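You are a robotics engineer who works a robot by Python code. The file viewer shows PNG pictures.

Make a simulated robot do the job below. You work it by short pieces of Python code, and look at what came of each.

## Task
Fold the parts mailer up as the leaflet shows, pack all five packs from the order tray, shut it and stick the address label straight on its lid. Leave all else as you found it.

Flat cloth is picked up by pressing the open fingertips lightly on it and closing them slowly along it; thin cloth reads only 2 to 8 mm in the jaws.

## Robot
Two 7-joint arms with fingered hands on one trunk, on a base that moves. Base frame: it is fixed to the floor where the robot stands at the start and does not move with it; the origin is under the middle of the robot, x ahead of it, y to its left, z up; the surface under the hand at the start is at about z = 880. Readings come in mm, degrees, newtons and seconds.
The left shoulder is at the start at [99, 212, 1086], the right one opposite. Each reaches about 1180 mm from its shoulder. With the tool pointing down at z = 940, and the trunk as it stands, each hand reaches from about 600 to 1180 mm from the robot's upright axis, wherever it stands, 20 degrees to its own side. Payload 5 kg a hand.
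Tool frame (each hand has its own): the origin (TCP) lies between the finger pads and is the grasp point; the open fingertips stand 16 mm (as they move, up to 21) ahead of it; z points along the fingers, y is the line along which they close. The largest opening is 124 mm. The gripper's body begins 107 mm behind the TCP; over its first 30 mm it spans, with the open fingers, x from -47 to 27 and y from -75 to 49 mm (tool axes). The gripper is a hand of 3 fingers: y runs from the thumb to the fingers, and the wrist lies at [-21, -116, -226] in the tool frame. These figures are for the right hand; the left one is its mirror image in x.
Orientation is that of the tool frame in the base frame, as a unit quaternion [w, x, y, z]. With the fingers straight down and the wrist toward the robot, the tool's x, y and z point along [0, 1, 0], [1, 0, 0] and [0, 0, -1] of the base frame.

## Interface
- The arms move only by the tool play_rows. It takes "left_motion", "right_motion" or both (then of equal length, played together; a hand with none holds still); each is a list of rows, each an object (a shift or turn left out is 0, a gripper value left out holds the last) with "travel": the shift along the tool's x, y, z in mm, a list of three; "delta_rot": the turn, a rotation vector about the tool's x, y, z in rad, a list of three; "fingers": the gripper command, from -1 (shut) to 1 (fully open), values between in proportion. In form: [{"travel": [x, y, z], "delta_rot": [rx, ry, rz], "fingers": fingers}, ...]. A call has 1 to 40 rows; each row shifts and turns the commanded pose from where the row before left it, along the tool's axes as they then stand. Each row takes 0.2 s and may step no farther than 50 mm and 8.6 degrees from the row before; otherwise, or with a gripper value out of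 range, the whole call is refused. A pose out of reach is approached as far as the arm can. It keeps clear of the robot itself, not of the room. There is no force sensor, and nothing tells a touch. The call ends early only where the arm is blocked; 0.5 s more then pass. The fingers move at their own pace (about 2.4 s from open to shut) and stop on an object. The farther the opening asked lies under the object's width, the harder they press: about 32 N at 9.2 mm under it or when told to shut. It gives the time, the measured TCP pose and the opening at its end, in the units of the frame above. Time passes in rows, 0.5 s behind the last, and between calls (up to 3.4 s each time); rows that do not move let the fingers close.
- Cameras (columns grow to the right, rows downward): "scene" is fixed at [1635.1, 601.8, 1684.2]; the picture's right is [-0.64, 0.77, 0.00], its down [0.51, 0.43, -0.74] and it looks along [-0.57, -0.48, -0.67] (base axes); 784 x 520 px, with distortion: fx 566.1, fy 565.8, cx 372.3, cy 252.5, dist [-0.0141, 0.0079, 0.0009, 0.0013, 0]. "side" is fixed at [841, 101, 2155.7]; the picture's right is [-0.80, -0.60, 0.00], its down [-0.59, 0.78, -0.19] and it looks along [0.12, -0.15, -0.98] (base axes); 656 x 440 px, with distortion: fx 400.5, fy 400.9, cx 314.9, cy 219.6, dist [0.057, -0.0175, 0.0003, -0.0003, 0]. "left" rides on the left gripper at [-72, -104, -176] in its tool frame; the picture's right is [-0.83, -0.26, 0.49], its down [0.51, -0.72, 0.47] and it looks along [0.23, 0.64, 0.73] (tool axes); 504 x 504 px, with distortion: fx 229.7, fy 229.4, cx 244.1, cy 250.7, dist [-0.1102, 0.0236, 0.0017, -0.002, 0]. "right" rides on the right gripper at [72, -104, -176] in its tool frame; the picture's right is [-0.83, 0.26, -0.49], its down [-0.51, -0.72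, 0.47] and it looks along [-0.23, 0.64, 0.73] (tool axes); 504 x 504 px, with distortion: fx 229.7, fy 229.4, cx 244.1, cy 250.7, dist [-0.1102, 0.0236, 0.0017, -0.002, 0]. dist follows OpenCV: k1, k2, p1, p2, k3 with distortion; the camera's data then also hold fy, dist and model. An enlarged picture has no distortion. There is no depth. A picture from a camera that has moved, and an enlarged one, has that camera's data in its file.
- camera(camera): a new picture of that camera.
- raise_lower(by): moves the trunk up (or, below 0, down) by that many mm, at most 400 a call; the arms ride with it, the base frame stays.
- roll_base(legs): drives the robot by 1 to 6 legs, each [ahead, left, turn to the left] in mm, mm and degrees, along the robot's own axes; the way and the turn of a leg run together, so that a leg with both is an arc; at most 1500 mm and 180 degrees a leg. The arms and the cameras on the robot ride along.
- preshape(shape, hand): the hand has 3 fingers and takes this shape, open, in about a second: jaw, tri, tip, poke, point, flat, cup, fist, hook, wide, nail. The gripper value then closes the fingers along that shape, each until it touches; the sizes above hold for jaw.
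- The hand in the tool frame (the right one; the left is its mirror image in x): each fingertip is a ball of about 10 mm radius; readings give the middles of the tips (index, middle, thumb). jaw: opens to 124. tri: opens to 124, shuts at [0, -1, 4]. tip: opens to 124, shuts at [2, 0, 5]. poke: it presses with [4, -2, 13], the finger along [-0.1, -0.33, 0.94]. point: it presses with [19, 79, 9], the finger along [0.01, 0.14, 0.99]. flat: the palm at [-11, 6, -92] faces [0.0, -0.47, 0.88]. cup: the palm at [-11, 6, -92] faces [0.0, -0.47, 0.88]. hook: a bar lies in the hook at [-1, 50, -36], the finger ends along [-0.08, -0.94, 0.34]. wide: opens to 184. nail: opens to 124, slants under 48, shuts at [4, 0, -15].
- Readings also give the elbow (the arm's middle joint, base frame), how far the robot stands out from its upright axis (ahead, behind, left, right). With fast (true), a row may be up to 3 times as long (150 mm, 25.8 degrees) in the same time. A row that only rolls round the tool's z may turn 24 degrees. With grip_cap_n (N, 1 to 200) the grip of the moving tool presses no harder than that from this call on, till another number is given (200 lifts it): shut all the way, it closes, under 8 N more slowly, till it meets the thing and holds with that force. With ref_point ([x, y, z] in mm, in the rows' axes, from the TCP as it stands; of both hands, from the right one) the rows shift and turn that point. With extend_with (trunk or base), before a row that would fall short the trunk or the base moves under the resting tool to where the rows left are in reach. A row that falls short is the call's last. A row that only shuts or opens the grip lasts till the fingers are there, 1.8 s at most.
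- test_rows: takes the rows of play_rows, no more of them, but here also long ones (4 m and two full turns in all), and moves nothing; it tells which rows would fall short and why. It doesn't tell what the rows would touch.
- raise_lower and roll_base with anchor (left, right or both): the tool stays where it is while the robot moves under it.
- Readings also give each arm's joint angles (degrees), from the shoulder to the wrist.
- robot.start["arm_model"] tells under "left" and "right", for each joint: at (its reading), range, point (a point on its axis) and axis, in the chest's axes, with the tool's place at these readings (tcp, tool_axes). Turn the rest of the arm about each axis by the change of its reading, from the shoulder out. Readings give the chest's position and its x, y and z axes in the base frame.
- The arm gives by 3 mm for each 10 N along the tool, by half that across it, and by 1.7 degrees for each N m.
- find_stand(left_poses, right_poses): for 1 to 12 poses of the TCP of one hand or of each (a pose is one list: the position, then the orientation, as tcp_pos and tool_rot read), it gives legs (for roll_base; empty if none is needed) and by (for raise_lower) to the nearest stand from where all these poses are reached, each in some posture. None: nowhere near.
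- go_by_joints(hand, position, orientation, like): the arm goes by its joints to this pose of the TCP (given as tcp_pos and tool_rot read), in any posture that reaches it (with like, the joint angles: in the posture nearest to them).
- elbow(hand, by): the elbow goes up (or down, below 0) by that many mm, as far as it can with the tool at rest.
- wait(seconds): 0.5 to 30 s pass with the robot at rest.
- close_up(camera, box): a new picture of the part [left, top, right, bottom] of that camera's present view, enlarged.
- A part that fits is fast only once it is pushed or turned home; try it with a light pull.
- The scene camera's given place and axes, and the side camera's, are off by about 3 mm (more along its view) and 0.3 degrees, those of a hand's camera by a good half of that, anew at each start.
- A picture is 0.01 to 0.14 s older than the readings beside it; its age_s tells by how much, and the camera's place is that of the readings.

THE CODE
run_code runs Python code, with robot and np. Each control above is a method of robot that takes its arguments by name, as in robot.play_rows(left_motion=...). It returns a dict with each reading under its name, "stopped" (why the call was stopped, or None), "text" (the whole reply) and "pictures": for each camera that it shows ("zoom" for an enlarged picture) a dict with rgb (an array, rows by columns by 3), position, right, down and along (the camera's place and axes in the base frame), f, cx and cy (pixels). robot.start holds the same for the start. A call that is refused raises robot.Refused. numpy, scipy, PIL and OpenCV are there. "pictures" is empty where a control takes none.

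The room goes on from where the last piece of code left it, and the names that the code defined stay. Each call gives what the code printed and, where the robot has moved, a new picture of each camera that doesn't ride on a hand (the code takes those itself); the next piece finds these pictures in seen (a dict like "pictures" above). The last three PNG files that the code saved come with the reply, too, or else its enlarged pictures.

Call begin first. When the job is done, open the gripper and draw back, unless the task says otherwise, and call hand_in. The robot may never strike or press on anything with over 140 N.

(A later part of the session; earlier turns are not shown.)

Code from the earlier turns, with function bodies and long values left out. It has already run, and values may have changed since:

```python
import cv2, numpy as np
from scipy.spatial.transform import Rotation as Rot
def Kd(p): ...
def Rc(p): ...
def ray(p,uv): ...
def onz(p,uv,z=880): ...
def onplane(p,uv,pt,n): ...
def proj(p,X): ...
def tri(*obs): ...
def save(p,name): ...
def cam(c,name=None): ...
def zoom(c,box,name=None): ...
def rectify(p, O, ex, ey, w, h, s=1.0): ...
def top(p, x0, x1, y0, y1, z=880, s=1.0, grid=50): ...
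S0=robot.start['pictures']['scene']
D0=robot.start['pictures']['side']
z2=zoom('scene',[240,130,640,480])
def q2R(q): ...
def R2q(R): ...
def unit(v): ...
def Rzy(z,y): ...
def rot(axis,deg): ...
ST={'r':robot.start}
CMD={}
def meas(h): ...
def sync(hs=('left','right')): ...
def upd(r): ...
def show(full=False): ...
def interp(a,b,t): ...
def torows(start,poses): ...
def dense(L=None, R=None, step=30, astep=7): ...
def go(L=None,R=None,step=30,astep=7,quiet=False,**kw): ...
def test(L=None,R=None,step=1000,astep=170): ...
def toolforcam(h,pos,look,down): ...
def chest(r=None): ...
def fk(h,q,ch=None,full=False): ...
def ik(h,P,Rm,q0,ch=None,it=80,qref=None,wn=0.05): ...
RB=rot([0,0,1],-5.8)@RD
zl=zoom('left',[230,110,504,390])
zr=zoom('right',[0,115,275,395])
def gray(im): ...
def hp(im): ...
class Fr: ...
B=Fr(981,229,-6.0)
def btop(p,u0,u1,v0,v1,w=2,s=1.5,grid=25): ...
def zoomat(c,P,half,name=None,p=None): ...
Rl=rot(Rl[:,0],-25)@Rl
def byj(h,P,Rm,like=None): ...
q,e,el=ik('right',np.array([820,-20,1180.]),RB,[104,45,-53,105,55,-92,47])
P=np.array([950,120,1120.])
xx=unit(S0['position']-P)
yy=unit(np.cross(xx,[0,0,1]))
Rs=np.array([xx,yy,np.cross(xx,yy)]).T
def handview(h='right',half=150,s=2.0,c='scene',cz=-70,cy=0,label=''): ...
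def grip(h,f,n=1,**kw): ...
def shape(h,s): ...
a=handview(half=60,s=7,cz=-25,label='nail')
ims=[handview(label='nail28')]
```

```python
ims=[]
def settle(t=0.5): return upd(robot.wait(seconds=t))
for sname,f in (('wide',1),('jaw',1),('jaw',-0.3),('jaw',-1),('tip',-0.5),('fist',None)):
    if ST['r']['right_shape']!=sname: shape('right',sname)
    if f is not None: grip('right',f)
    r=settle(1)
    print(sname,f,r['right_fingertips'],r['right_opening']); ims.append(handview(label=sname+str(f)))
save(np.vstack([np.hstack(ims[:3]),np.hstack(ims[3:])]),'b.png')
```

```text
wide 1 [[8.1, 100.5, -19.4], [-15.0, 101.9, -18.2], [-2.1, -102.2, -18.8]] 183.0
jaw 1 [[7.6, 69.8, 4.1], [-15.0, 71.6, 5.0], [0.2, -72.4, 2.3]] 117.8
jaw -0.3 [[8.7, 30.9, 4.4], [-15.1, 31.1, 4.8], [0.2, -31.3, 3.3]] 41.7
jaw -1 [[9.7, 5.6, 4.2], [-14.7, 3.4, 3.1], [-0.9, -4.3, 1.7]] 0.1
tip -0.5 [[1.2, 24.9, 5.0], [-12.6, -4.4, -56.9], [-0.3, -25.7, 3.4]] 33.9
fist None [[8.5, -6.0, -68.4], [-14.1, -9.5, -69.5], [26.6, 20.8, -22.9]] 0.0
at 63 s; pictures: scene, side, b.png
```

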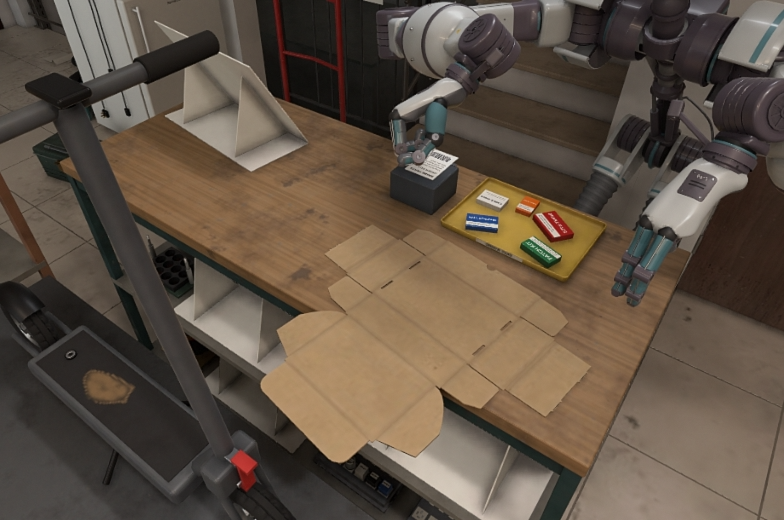

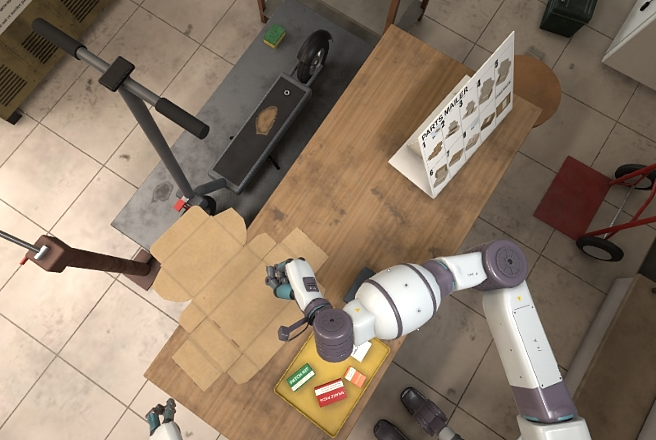

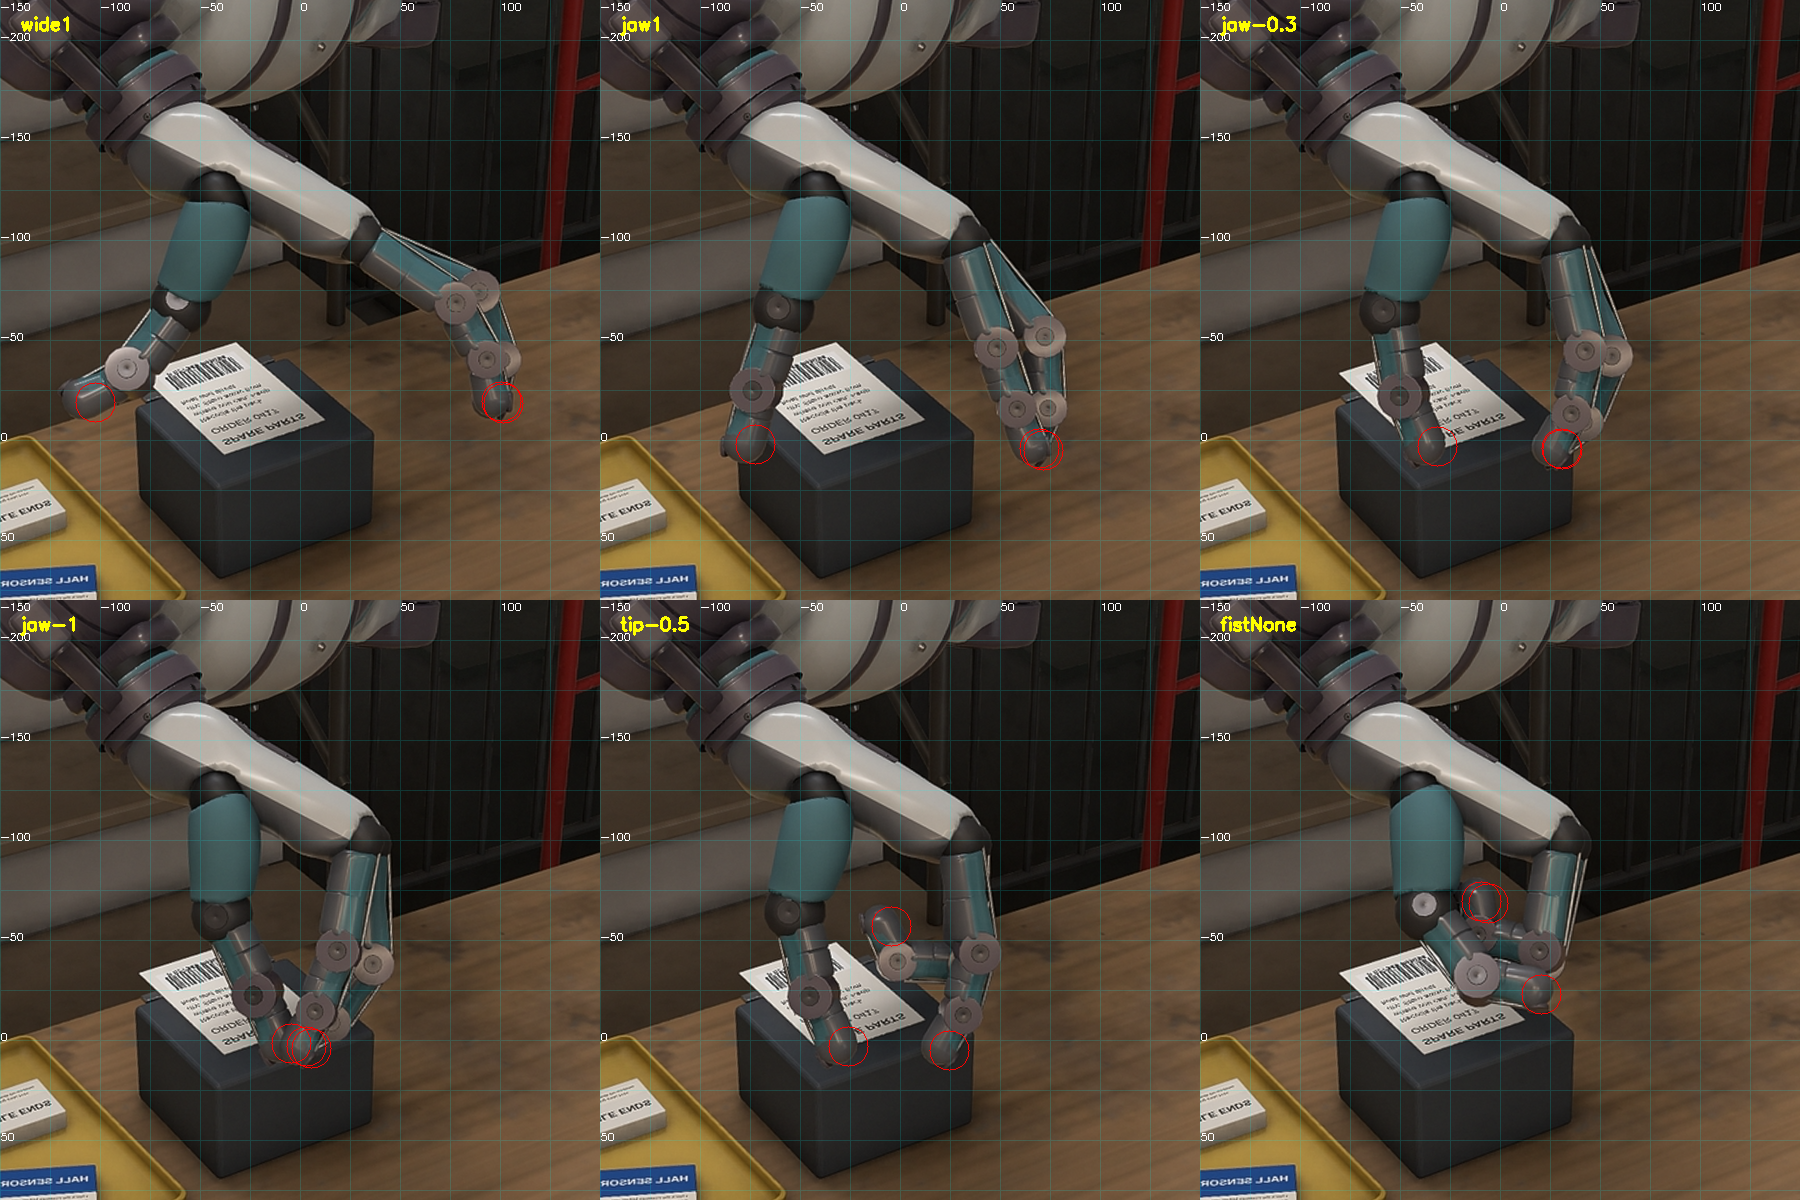

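```python
def BR(z,y): return B.R@Rzy(z,y)
def tips(h):
    P,Rm=meas(h); return np.array([P+Rm@np.array(t) for t in ST['r'][h+'_fingertips']])
def mv(h,w,**kw):
    return go(**{('L' if h=='left' else 'R'):w},**kw)
def probe(h,d,n,stop=2.5,verbose=True):
    # step by vector d, n times; report lag of the fingertips along d
    d=np.array(d,float);u=unit(d);t0=tips(h);c0=CMD[h][0].copy();p0=meas(h)[0]
    for i in range(n):
        ok=mv(h,(CMD[h][0]+d,None),quiet=True)
        lag=(CMD[h][0]-c0)@u-(tips(h)-t0)@u; lagp=(CMD[h][0]-c0)@u-(meas(h)[0]-p0)@u
        if verbose: print(i,'cmd',B.b(CMD[h][0]),'lagTCP %.1f'%lagp,'lagtips',lag,'tips w',B.b(tips(h))[:,2])
        if lag.max()>stop or not ok: break
shape('right','nail')
go(R=[(B.w(-150,-150,170),RB,-0.3)],quiet=True)
RL=BR([0,0,-1],[0,-1,0])
go(L=[(B.w(-20,120,150),BR([0,0,-1],[1,-1,0]),0.0),(B.w(10,60,80),RL),(B.w(10,60,30),RL)])
print(B.b(tips('left')))
probe('left',[0,0,-2],12,stop=3.5)
```

```text
left [995.3 285.3 909.5] err [-1.9 -2.3 -0.5] 0.2 open 61.7 jaw J [100.2, 24.0, -53.7, 63.5, 91.5, -85.1, -57.9] elb [657.3, 624.1, 1044.8]
right [ 815.6   93.8 1050.4] err [-0.5 -1.7  0.4] 0.1 open 43.4 nail J [119.4, 48.2, -76.0, 118.4, 60.4, -88.2, 67.5] elb [484.0, -290.8, 1180.5]
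t 71.0 stopped None base [111.0, 298.1, -5.9] chest [176.0, 288.3, 1194.4]
[[-0.  17.6 24.8]
 [23.3 16.5 24.4]
 [ 8.7 98.9 26.2]]
0 cmd [10. 60. 28.] lagTCP 0.1 lagtips [0.1 0.1 0.1] tips w [22.9 22.5 24.3]
1 cmd [10. 60. 26.] lagTCP 1.1 lagtips [1.1 1.1 1.1] tips w [21.9 21.5 23.3]
2 cmd [10. 60. 24.] lagTCP 0.4 lagtips [0.4 0.4 0.4] tips w [19.2 18.9 20.6]
3 cmd [10. 60. 22.] lagTCP 0.6 lagtips [0.6 0.6 0.6] tips w [17.4 17.  18.8]
4 cmd [10. 60. 20.] lagTCP 0.6 lagtips [0.6 0.6 0.6] tips w [15.4 15.  16.8]
5 cmd [10. 60. 18.] lagTCP 1.6 lagtips [1.7 1.7 1.5] tips w [14.5 14.1 15.7]
6 cmd [10. 60. 16.] lagTCP 3.3 lagtips [3.7 3.4 3.1] tips w [14.5 13.9 15.3]
at 75 s; pictures: scene, side
```

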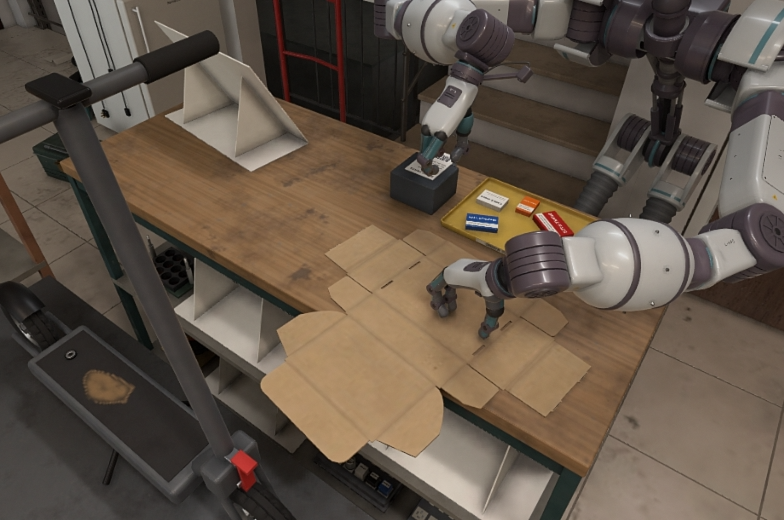

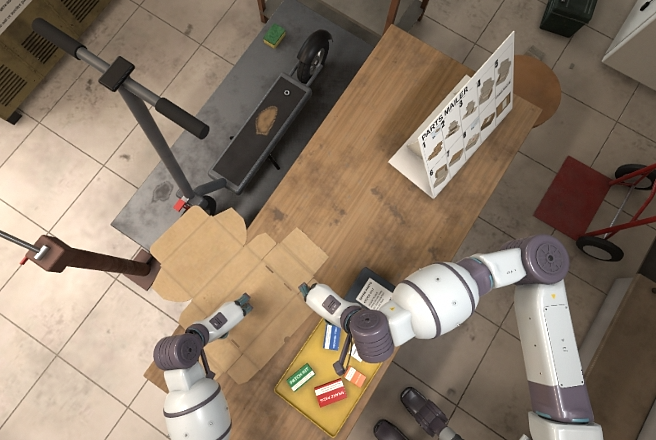

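```python
go(L=[(B.w(35,60,16),RL)],step=5)
z=zoomat('scene',B.w(20,0,0),230,p=S0); save(btop(z,-175,385,-290,290,w=7,s=1.6),'a.png')
pr=zoom('right',[0,130,300,430],'b.png'); save(btop(pr,-220,100,-200,150,w=4.5,s=2.5),'c.png')
```

```text
left [1020.3  282.8  898.8] err [-1.8 -2.2  2.8] 0.2 open 61.7 jaw J [101.6, 20.7, -53.5, 55.3, 91.3, -85.3, -62.8] elb [666.5, 595.5, 1052.2]
right [ 814.9   95.  1052. ] err [-1.2 -0.5  2. ] 0.2 open 43.4 nail J [119.5, 48.2, -76.0, 118.4, 60.5, -88.2, 67.5] elb [484.0, -290.8, 1180.5]
t 76.1 stopped None base [111.0, 298.1, -5.9] chest [176.6, 288.3, 1194.7]
at 76 s; pictures: scene, side, a.png, b.png, c.png
```

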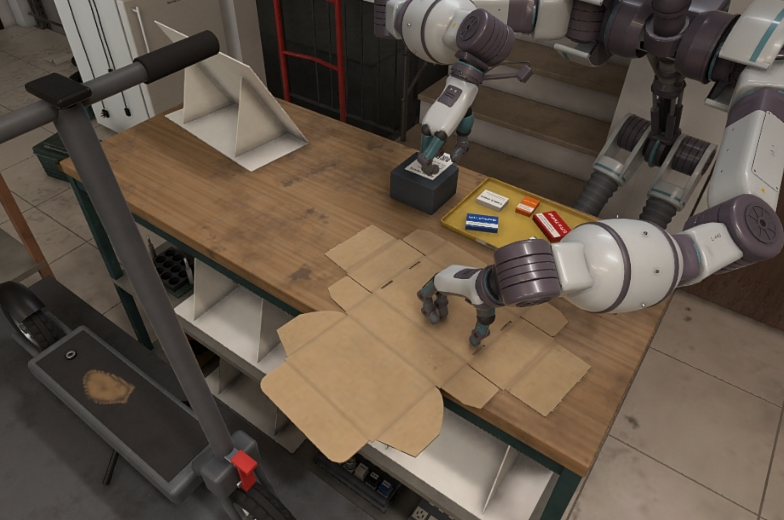

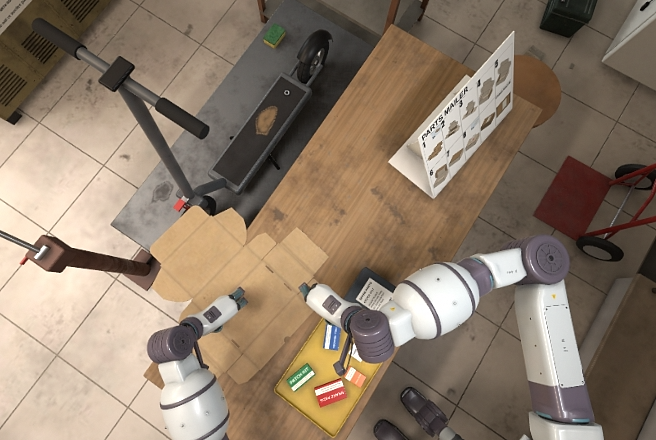

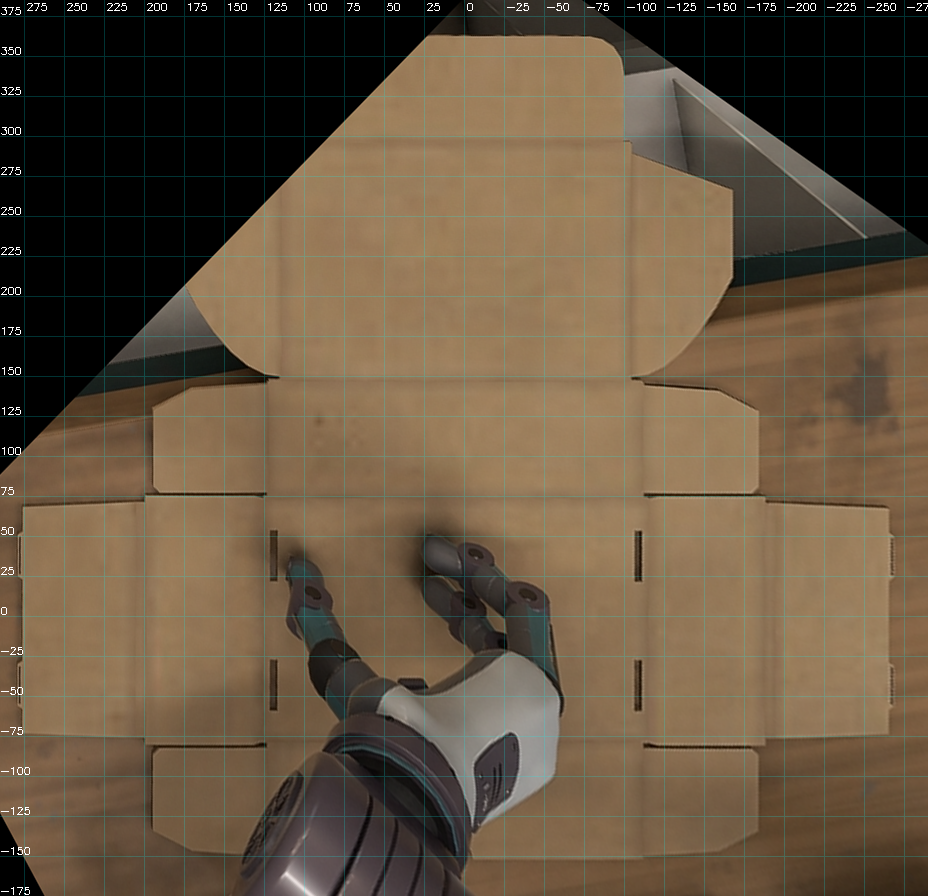

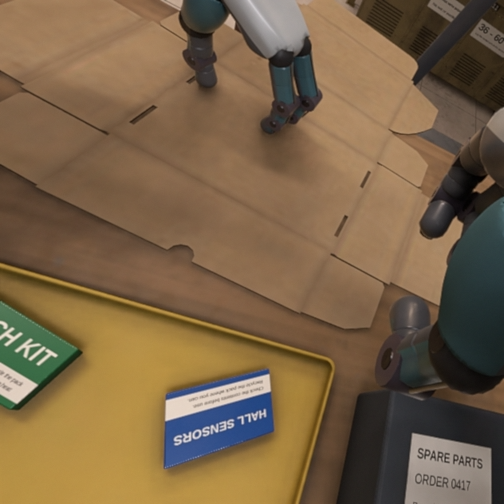

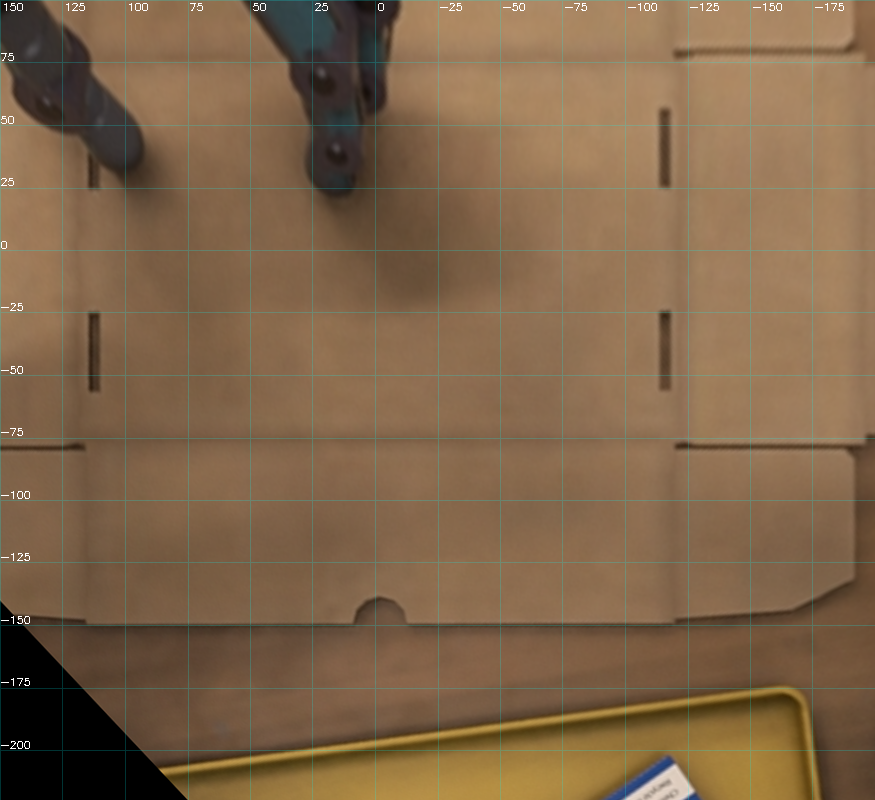

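```python
go(L=[(B.w(35,60,15),RL)],quiet=True)
grip('right',-0.5); settle()
print(ST['r']['right_fingertips'])
def tipT(h,i): return np.array(ST['r'][h+'_fingertips'][i],float)
def at(P,Rm,t): return (np.array(P,float)-Rm@np.array(t,float),Rm)
tt=tipT('right',2)
Rn=rot(B.d(0,1,0),-6)@RB
print(B.b(B.o+Rn[:,1]))
go(R=[at(B.w(-161,45,120),Rn,tt),at(B.w(-161,45,45),Rn,tt)])
print(B.b(tips('right')))
zoomat('left',B.w(-150,45,20),80,'a.png');zoomat('right',B.w(-150,45,20),80,'b.png');zoomat('scene',B.w(-150,45,20),90,'c.png',p=S0)
```

```text
[[4.1, 26.1, -14.5], [-13.0, -4.0, -56.4], [2.7, -25.5, -15.3]]
[1.  0.  0.1]
left [1022.4  282.3  898.5] err [ 0.3 -2.7  3.5] 0.1 open 61.9 jaw J [101.8, 20.7, -53.5, 55.3, 91.0, -85.2, -62.8] elb [666.4, 594.7, 1049.4]
right [852.5 287.9 912. ] err [ 0.4  2.7 -0.5] 0.2 open 31.4 nail J [111.3, 25.9, -86.3, 110.8, 39.0, -88.2, 84.2] elb [594.2, -142.2, 1110.2]
t 81.6 stopped None base [111.0, 298.1, -5.9] chest [176.8, 289.1, 1193.1]
[[-109.5   49.3   49.1]
 [-143.7   32.2   87.7]
 [-160.9   47.8   44.6]]
at 82 s; pictures: scene, side, a.png, b.png, c.png
```

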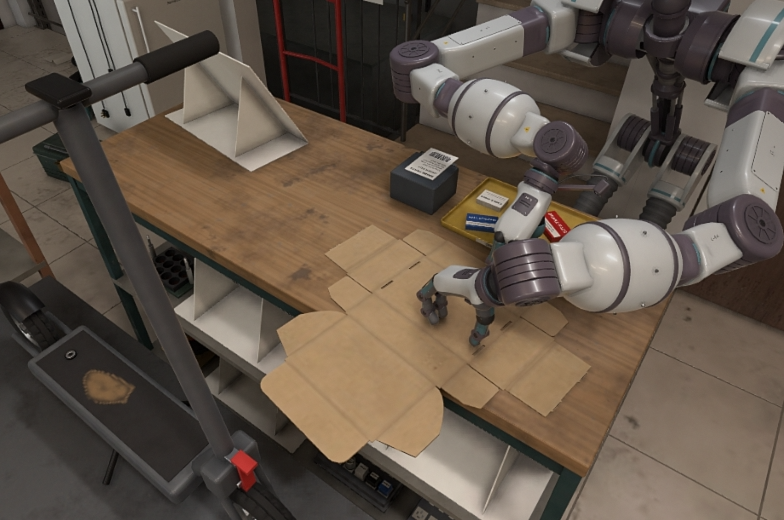

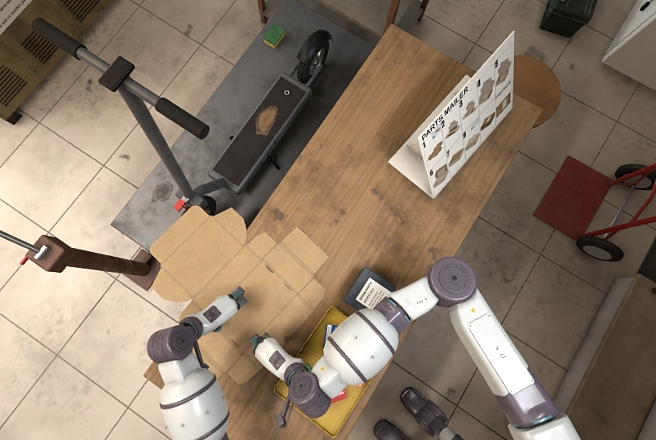

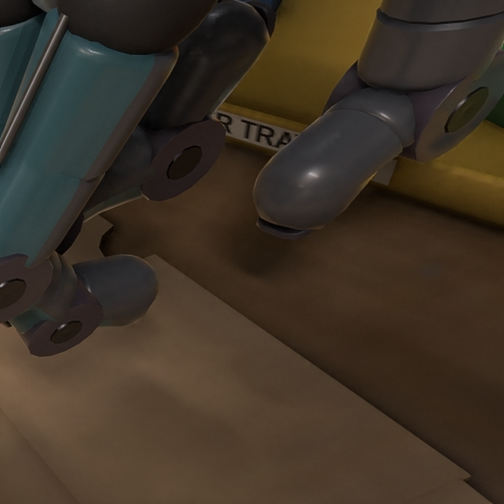

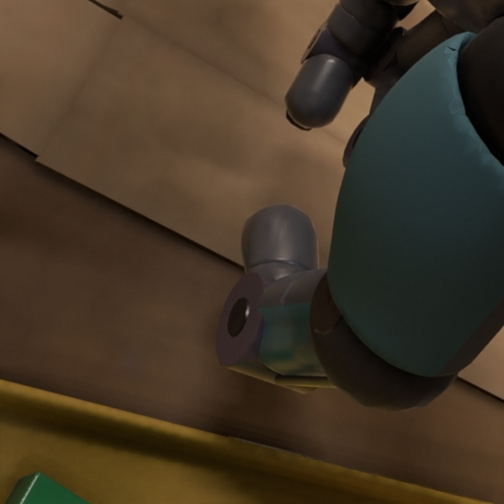

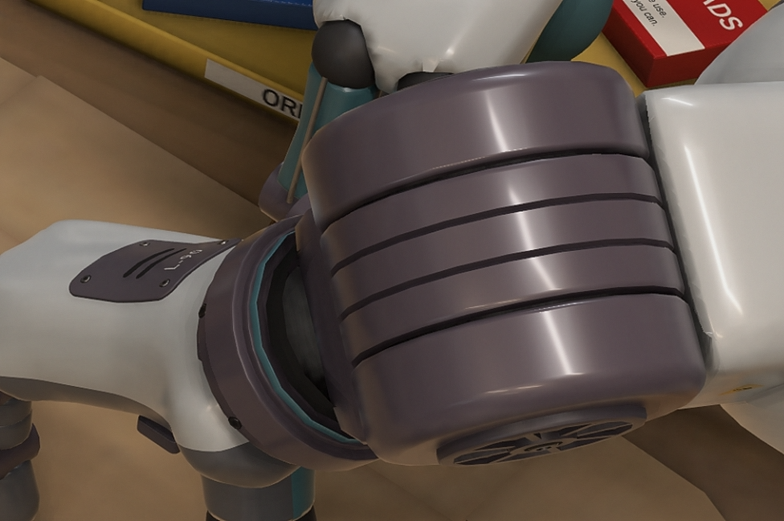

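```python
go(R=[at(B.w(-161,45,20),Rn,tt)],step=10,quiet=True)
probe('right',[0,0,-1.5],10,stop=1.8)
print(B.b(tips('right')))
zoomat('left',B.w(-150,45,10),45,'a.png');zoomat('right',B.w(-170,45,10),60,'b.png')
```

```text
0 cmd [-134.    42.4    6. ] lagTCP 0.9 lagtips [0.9 0.9 0.9] tips w [23.4 62.  18.9]
1 cmd [-134.    42.4    4.5] lagTCP 0.4 lagtips [0.4 0.4 0.4] tips w [21.3 60.  17. ]
2 cmd [-134.    42.4    3. ] lagTCP 2.4 lagtips [2.4 2.4 2.4] tips w [21.9 60.5 17.4]
[[-108.8   46.3   21.9]
 [-142.9   29.1   60.5]
 [-160.2   44.7   17.4]]
at 84 s; pictures: scene, side, a.png, b.png
```

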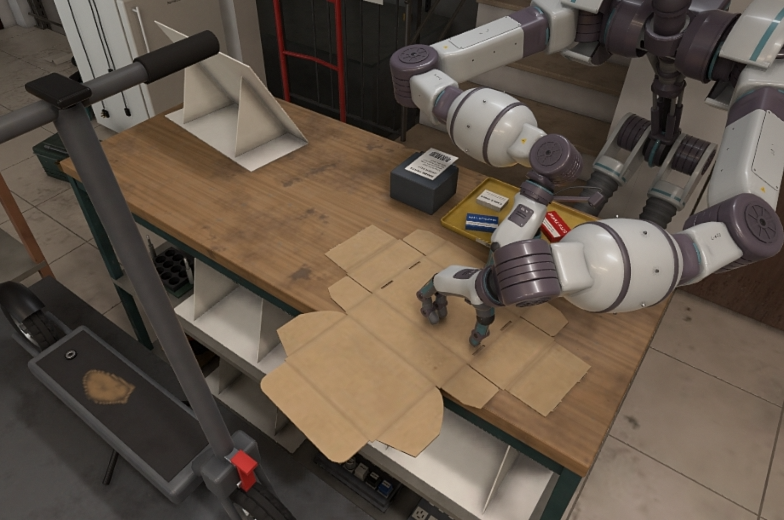

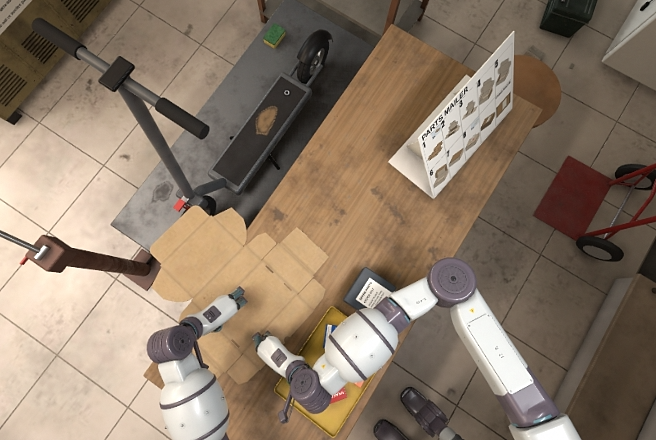

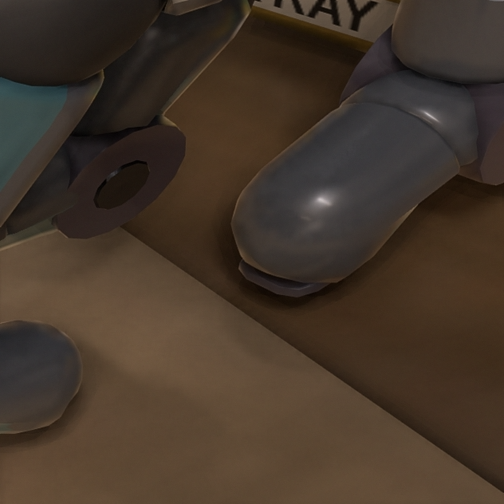

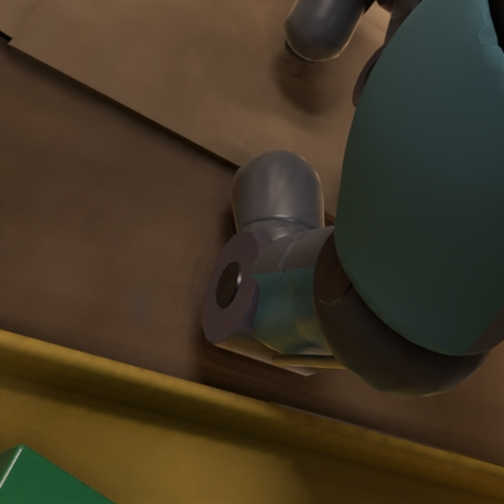

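```python
probe('right',[0,0,-1.5],7,stop=1.8)
print(B.b(tips('right')),ST['r']['right_fingertips'])
zoomat('left',B.w(-150,45,10),45,'a.png');zoomat('right',B.w(-170,45,10),60,'b.png')
```

```text
0 cmd [-134.    42.4    1.5] lagTCP -1.9 lagtips [-1.9 -1.9 -1.9] tips w [18.4 57.1 14.1]
1 cmd [-134.    42.4   -0. ] lagTCP -0.7 lagtips [-0.7 -0.7 -0.7] tips w [18.1 56.8 13.8]
2 cmd [-134.    42.4   -1.5] lagTCP -2.2 lagtips [-2.2 -2.2 -2.2] tips w [15.1 53.8 10.8]
3 cmd [-134.    42.4   -3. ] lagTCP -0.5 lagtips [-0.5 -0.5 -0.5] tips w [15.3 54.  11. ]
4 cmd [-134.    42.4   -4.5] lagTCP -0.8 lagtips [-0.8 -0.8  1. ] tips w [13.5 52.2 10.9]
5 cmd [-134.    42.4   -6. ] lagTCP 0.2 lagtips [0.2 0.2 2. ] tips w [13.  51.7 10.4]
[[-109.6   46.4   13. ]
 [-143.8   29.2   51.7]
 [-163.    44.7   10.4]] [[4.1, 26.1, -14.5], [-13.0, -4.0, -56.4], [2.4, -27.3, -17.2]]
at 88 s; pictures: scene, side, a.png, b.png
```

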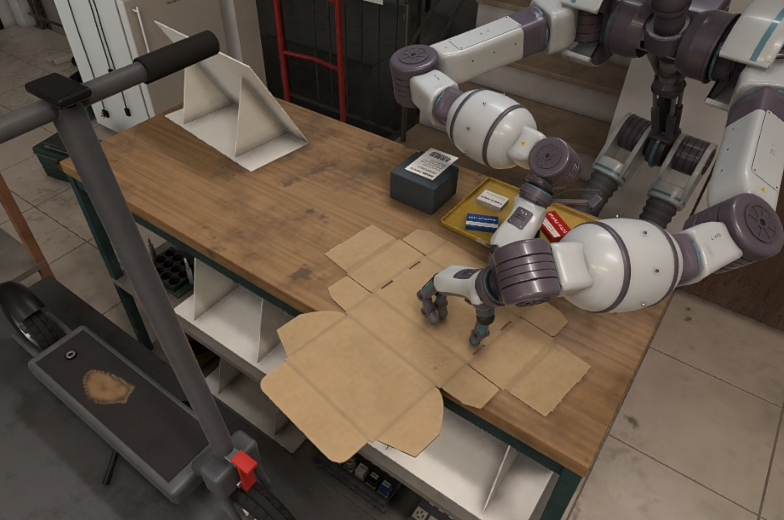

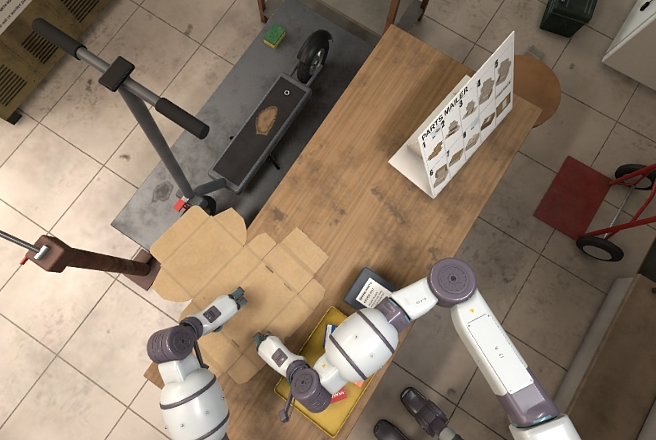

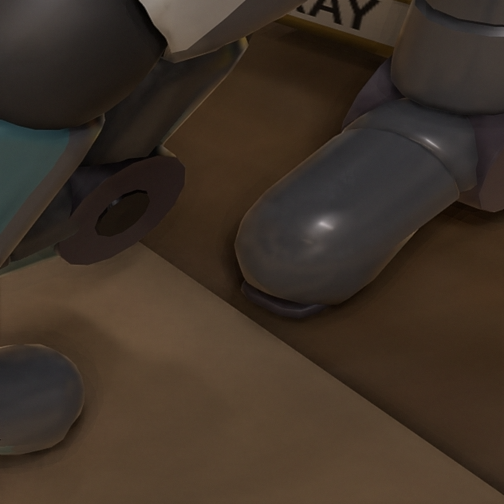

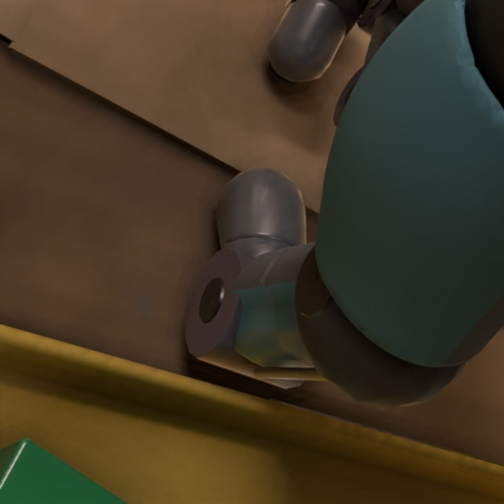

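```python
Rn=rot(B.d(0,1,0),-8)@RB
go(R=[at(B.w(-161,45,9),Rn,tt)],quiet=True)
ims=[]
for u in (-157,-154,-151,-148):
    go(R=[at(B.w(u,45,9),Rn,tt)],quiet=True)
    print(u,B.b(tips('right'))[[0,2]].ravel(),ST['r']['right_fingertips'][2])
    ims.append(zoomat('left',B.w(-150,45,10),35)['rgb'])
save(np.vstack([np.hstack(ims[:2]),np.hstack(ims[2:])]),'a.png');zoomat('right',B.w(-150,45,10),60,'b.png')
```

```text
-157 [-105.3   46.8   16.6 -158.2   45.1   11.3] [2.6, -27.1, -16.4]
-154 [-103.4   46.6   16.5 -156.7   44.9   10.8] [2.6, -27.5, -15.9]
-151 [-102.3   45.6   15.9 -156.4   44.6   10.5] [3.3, -28.3, -16.3]
-148 [ -98.1   47.2   14.9 -150.1   46.1   10.2] [3.2, -26.1, -16.9]
at 92 s; pictures: scene, side, a.png, b.png
```

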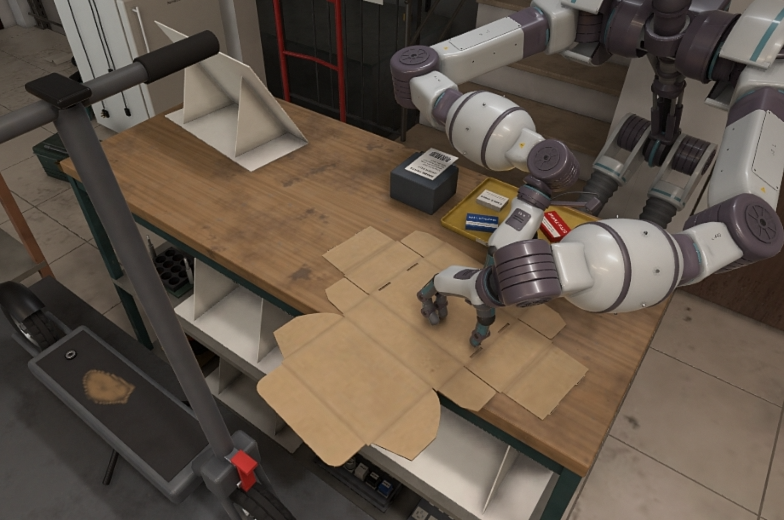

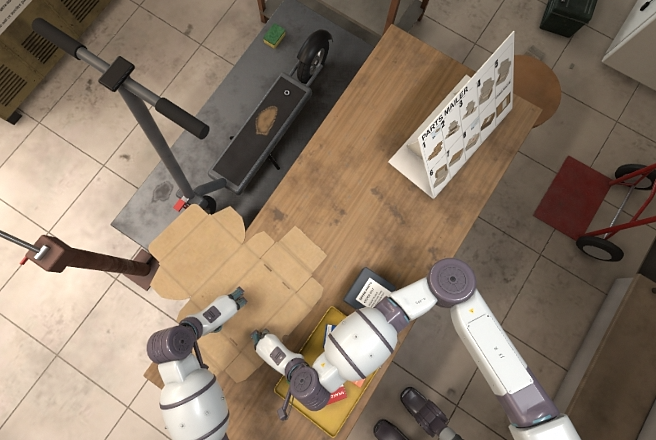

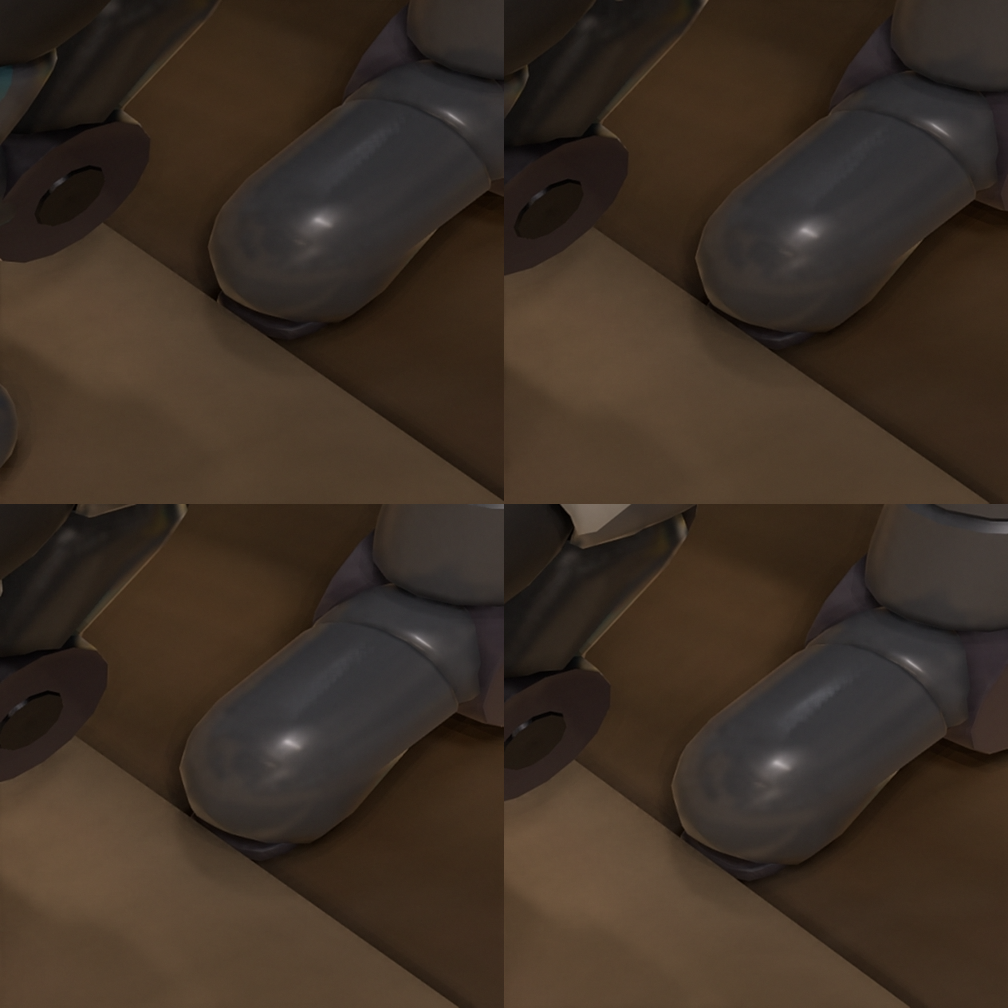

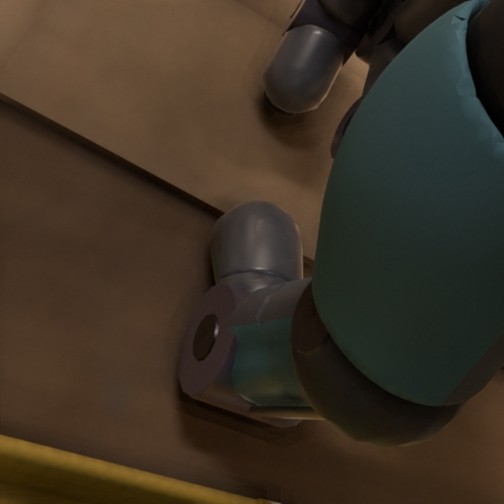

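```python
go(L=[(B.w(35,60,12),RL)],quiet=True); show(); print(ST['r']['left_fingertips'])
ims=[]
for u,w in ((-146,11),(-145,14),(-144,18),(-143,23)):
    go(R=[at(B.w(u,45,w),Rn,tt)],quiet=True)
    print(u,B.b(tips('right'))[[0,2]].ravel(),ST['r']['right_fingertips'][2])
    ims.append(zoomat('left',B.w(-145,45,10),45)['rgb'])
save(np.vstack([np.hstack(ims[:2]),np.hstack(ims[2:])]),'a.png');zoomat('right',B.w(-150,45,10),100,'b.png')
```

```text
left [1021.8  283.9  898.2] err [-0.3 -1.1  6.2] 0.2 open 62.9 jaw J [101.5, 20.7, -53.5, 55.1, 91.0, -85.0, -63.1] elb [667.4, 594.1, 1051.5]
right [863.8 284.7 877.4] err [-1.7  0.9  0. ] 0.3 open 31.7 nail J [109.0, 26.2, -88.6, 109.7, 34.0, -85.2, 85.4] elb [588.2, -143.5, 1089.7]
t 92.2 stopped None base [111.0, 298.1, -5.9] chest [175.5, 289.6, 1194.0]
[[-9.2, 41.2, 5.2], [14.7, 40.8, 5.1], [0.1, -42.0, 2.9]]
-146 [ -97.8   47.8   15.8 -150.6   46.1    9.9] [2.6, -27.0, -15.8]
-145 [ -97.8   47.9   18.7 -150.6   46.2   12.8] [2.6, -27.0, -15.8]
-144 [ -95.3   48.1   23.  -148.1   46.4   17.1] [2.6, -27.0, -15.8]
-143 [ -93.2   46.7   30.4 -143.    46.1   26. ] [3.6, -23.9, -17.1]
at 95 s; pictures: scene, side, a.png, b.png
```

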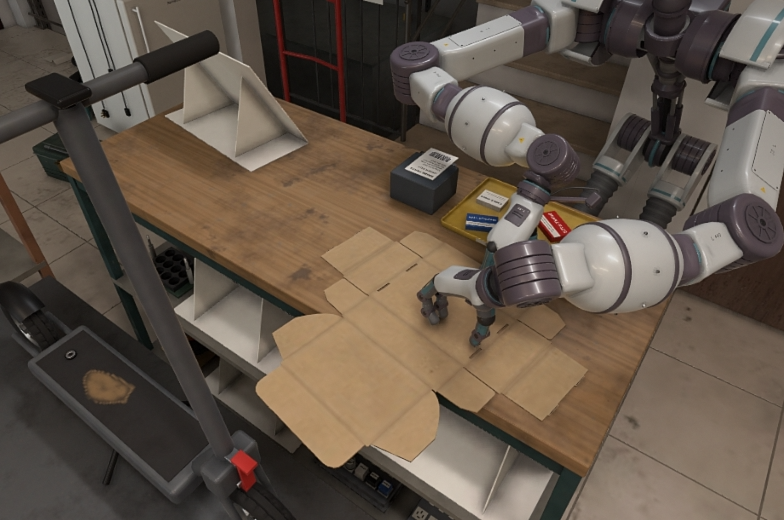

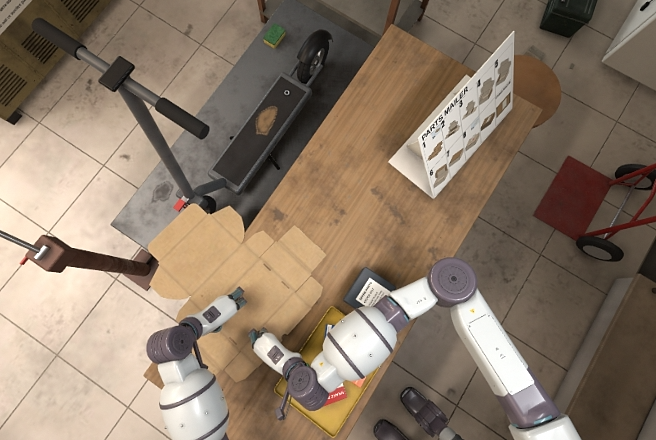

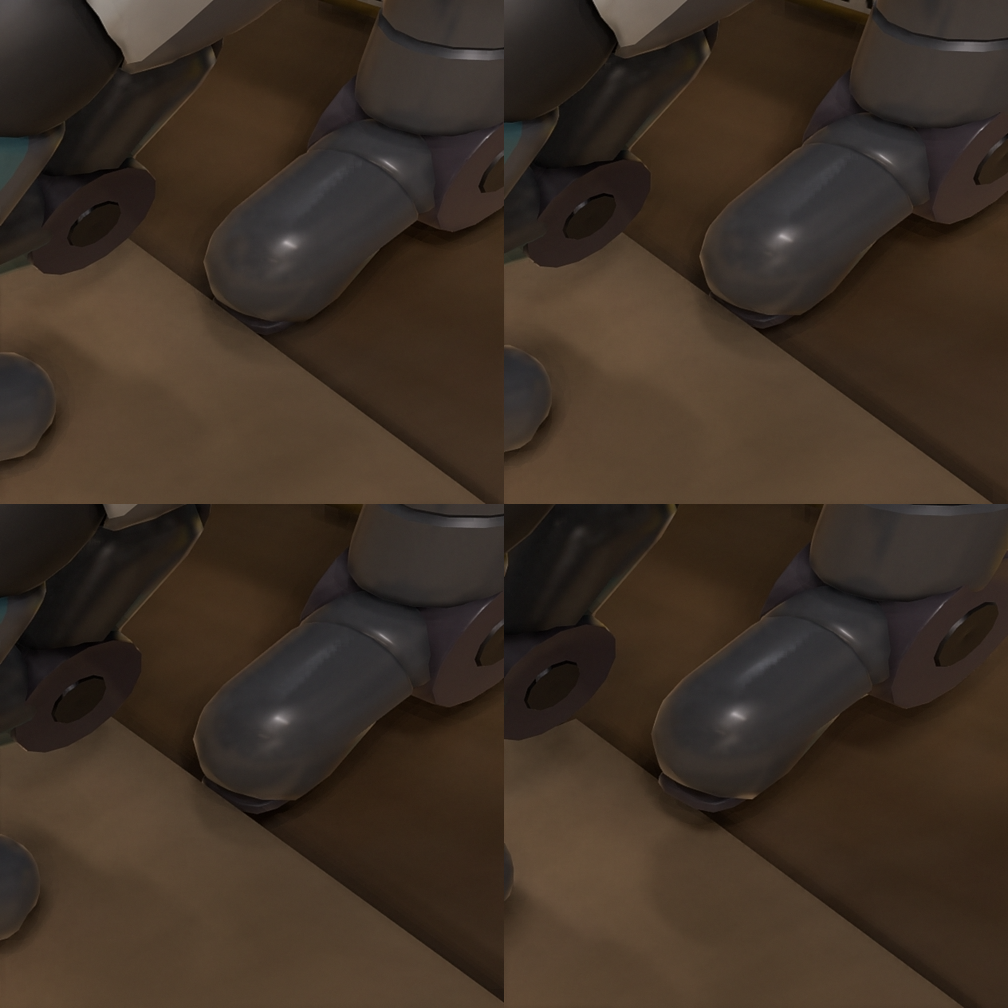

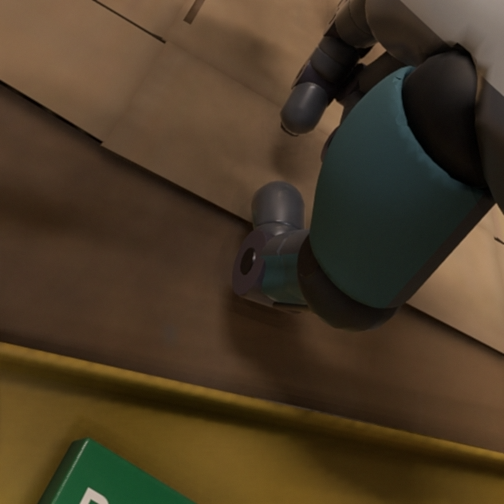

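```python
def mir(P): return [(u,-v) for u,v in P]
arc=[(-149+10.5*np.sin(a),10.5*np.cos(a)) for a in np.linspace(0,np.pi,7)]
earF=[(-79,118),(-79,185),(-83,189),(-131,189),(-144,165),(-147,118)]
earB=[(79,118),(79,185),(83,189),(131,189),(145,165),(149,118)]
wing=[(152,110),(154,125),(165,142),(187,158),(216,173),(271,173),(293,110)]
inner=[(74,200.5),(71,270.5),(-71,270.5),(-74,200.5)]
PAN={'base':(None,None,None,[(76.5,120.5),(-76.5,120.5),(-76.5,-120.5),(76.5,-120.5)]),
 'F':('base',(-76.5,0),(0,1),[(-76.5,118),(-149,118)]+arc+[(-149,-118),(-76.5,-118)]),
 'K':('base',(76.5,0),(0,-1),[(76.5,118),(150.5,118),(150.5,-118),(76.5,-118)]),
 'lid':('K',(150.5,0),(0,-1),[(150.5,110),(300,110),(300,-110),(150.5,-110)]),
 'flap':('lid',(300,0),(0,-1),[(300,105),(345,105),(359,98),(366,83),(366,-83),(359,-98),(345,-105),(300,-105)])}
for s_,sg,f in (('L',1,lambda x:x),('R',-1,mir)):
    PAN['eF'+s_]=('F',(0,118*sg),(sg,0),f(earF)); PAN['eK'+s_]=('K',(0,118*sg),(sg,0),f(earB))
    PAN['w'+s_]=('lid',(0,110*sg),(sg,0),f(wing))
    PAN['S'+s_]=('base',(0,120.5*sg),(sg,0),f([(78,120.5),(78,193),(-78,193),(-78,120.5)]))
    PAN['P'+s_]=('S'+s_,(0,193*sg),(sg,0),f([(74,193),(74,200.5),(-74,200.5),(-74,193)]))
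    PAN['I'+s_]=('P'+s_,(0,200.5*sg),(sg,0),f(inner))
SLOTS=[[(a*25,b*111.5),(a*57,b*111.5),(a*57,b*116.5),(a*25,b*116.5)] for a in (1,-1) for b in (1,-1)]
HW=2.4;TW=3.7
M={k:0. for k in PAN if k!='base'}; M.update(x=981.,y=229.,a=-6.0)
def ptf(name,m):
    if name=='base':
        R0=rot([0,0,1],m['a'])@rot([0,1,0],m.get('pitch',0))@rot([1,0,0],m.get('roll',0)); return R0,np.array([m['x'],m['y'],880.+m.get('dz',0)])
    par,pt,ax,_=PAN[name];R0,t0=ptf(par,m);Ri=rot([ax[0],ax[1],0],m[name]);p=np.array([pt[0],pt[1],HW])
    return R0@Ri,R0@(p-Ri@p)+t0
def ppt(name,u,v,w=TW,m=None):
    R0,t0=ptf(name,m or M); return R0@np.array([u,v,w],float)+t0
def outl(m,names=None,w=TW):
    o=[]
    for k in names or list(PAN):
        R0,t0=ptf(k,m)
        for poly in ([PAN[k][3]]+(SLOTS if k=='base' else [])):
            o.append((k,np.array([[u,v,w] for u,v in poly])@R0.T+t0))
    return o
def overlay(p,m=None,names=None,up=1.0,col=(0,255,0),gain=1.0,alpha=0.6):
    m=m or M
    im=cv2.resize(p['rgb'],None,fx=up,fy=up,interpolation=cv2.INTER_CUBIC); im=np.clip(im*float(gain),0,255).astype(np.uint8);ov=im.copy()
    for k,P in outl(m,names):
        Q=np.vstack([np.linspace(P[i],P[(i+1)%len(P)],8) for i in range(len(P))])
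        c=(Q-p['position'])@Rc(p); ok=(c[:,2]>20)&(np.hypot(c[:,0],c[:,1])<2.0*c[:,2])
        uv=(proj(p,Q)+0.5)*up-0.5
        for i in range(len(Q)-1):
            if ok[i] and ok[i+1]: cv2.line(ov,tuple(int(x*16) for x in uv[i]),tuple(int(x*16) for x in uv[i+1]),col,1,cv2.LINE_AA,4)
    return cv2.addWeighted(im,1-alpha,ov,alpha,0)
from scipy.ndimage import map_coordinates
from scipy.optimize import minimize
def grads(p,sig):
    key='_g%.1f'%sig
    if key not in p:
        g=cv2.GaussianBlur(np.log(p['rgb'].astype(np.float32)+8),(0,0),sig)
        p[key]=(cv2.Sobel(g,cv2.CV_32F,1,0)/8*sig,cv2.Sobel(g,cv2.CV_32F,0,1)/8*sig)
    return p[key]
def score(p,m,names=None,sig=1.5):
    gx,gy=grads(p,sig);A=[];T=[]
    for k,P in outl(m,names):
        for i in range(len(P)):
            a,b=P[i],P[(i+1)%len(P)];L=np.linalg.norm(b-a);n=max(1,int(L/5))
            t=(np.arange(n)+0.5)/n;A.append(a+np.outer(t,b-a));T.append(np.tile((b-a)/L,(n,1)))
    A=np.vstack(A);T=np.vstack(T);c=(A-p['position'])@Rc(p);ok=(c[:,2]>20)&(np.hypot(c[:,0],c[:,1])<1.8*c[:,2])
    if not ok.any(): return 0.
    A=A[ok];T=T[ok];uv=proj(p,A);d=proj(p,A+T)-uv;d/=np.linalg.norm(d,axis=1)[:,None]+1e-9
    s=0
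    for ch in range(3):
        X=map_coordinates(gx[...,ch],[uv[:,1],uv[:,0]],order=1);Y=map_coordinates(gy[...,ch],[uv[:,1],uv[:,0]],order=1)
        s=s+np.maximum(np.abs(X*d[:,1]-Y*d[:,0])-np.abs(X*d[:,0]+Y*d[:,1]),0)
    return np.tanh(s/0.08).sum()
def camadj(p,rv,dt=(0,0,0)):
    q=dict(p);Rr=Rot.from_rotvec(np.radians(rv)).as_matrix()
    for k in ('right','down','along'): q[k]=Rr@np.array(p[k])
    q['position']=np.array(p['position'])+dt
    return q
for nm,p in (('scene',z2),('side',D0),('left',zl),('right',zr)):
    grads(p,3.);grads(p,1.2);x=np.zeros(3)
    for sig in (3.,1.2):
        r=minimize(lambda x:-score(camadj(p,x),M,sig=sig),x,method='Nelder-Mead',options=dict(initial_simplex=x+np.vstack([np.zeros(3),np.eye(3)*0.2]),xatol=0.005,fatol=0.05));x=r.x
    print(nm,np.round(x*100),score(p,M,sig=1.2),-r.fun); globals()['adj_'+nm]=x
save(overlay(camadj(z2,adj_scene),up=1.6),'a.png');save(overlay(camadj(zl,adj_left),up=2),'b.png')
```

```text
scene [-1. -5. 20.] 717.0203317201056 908.6612137523839
side [-6. -6.  1.] 770.0365844145642 815.6508386539515
left [-19.  12.  -3.] 656.2651328576061 738.2449141928644
right [ 6. 17.  6.] 637.4900829879471 672.2402582932923
at 95 s; pictures: a.png, b.png
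```

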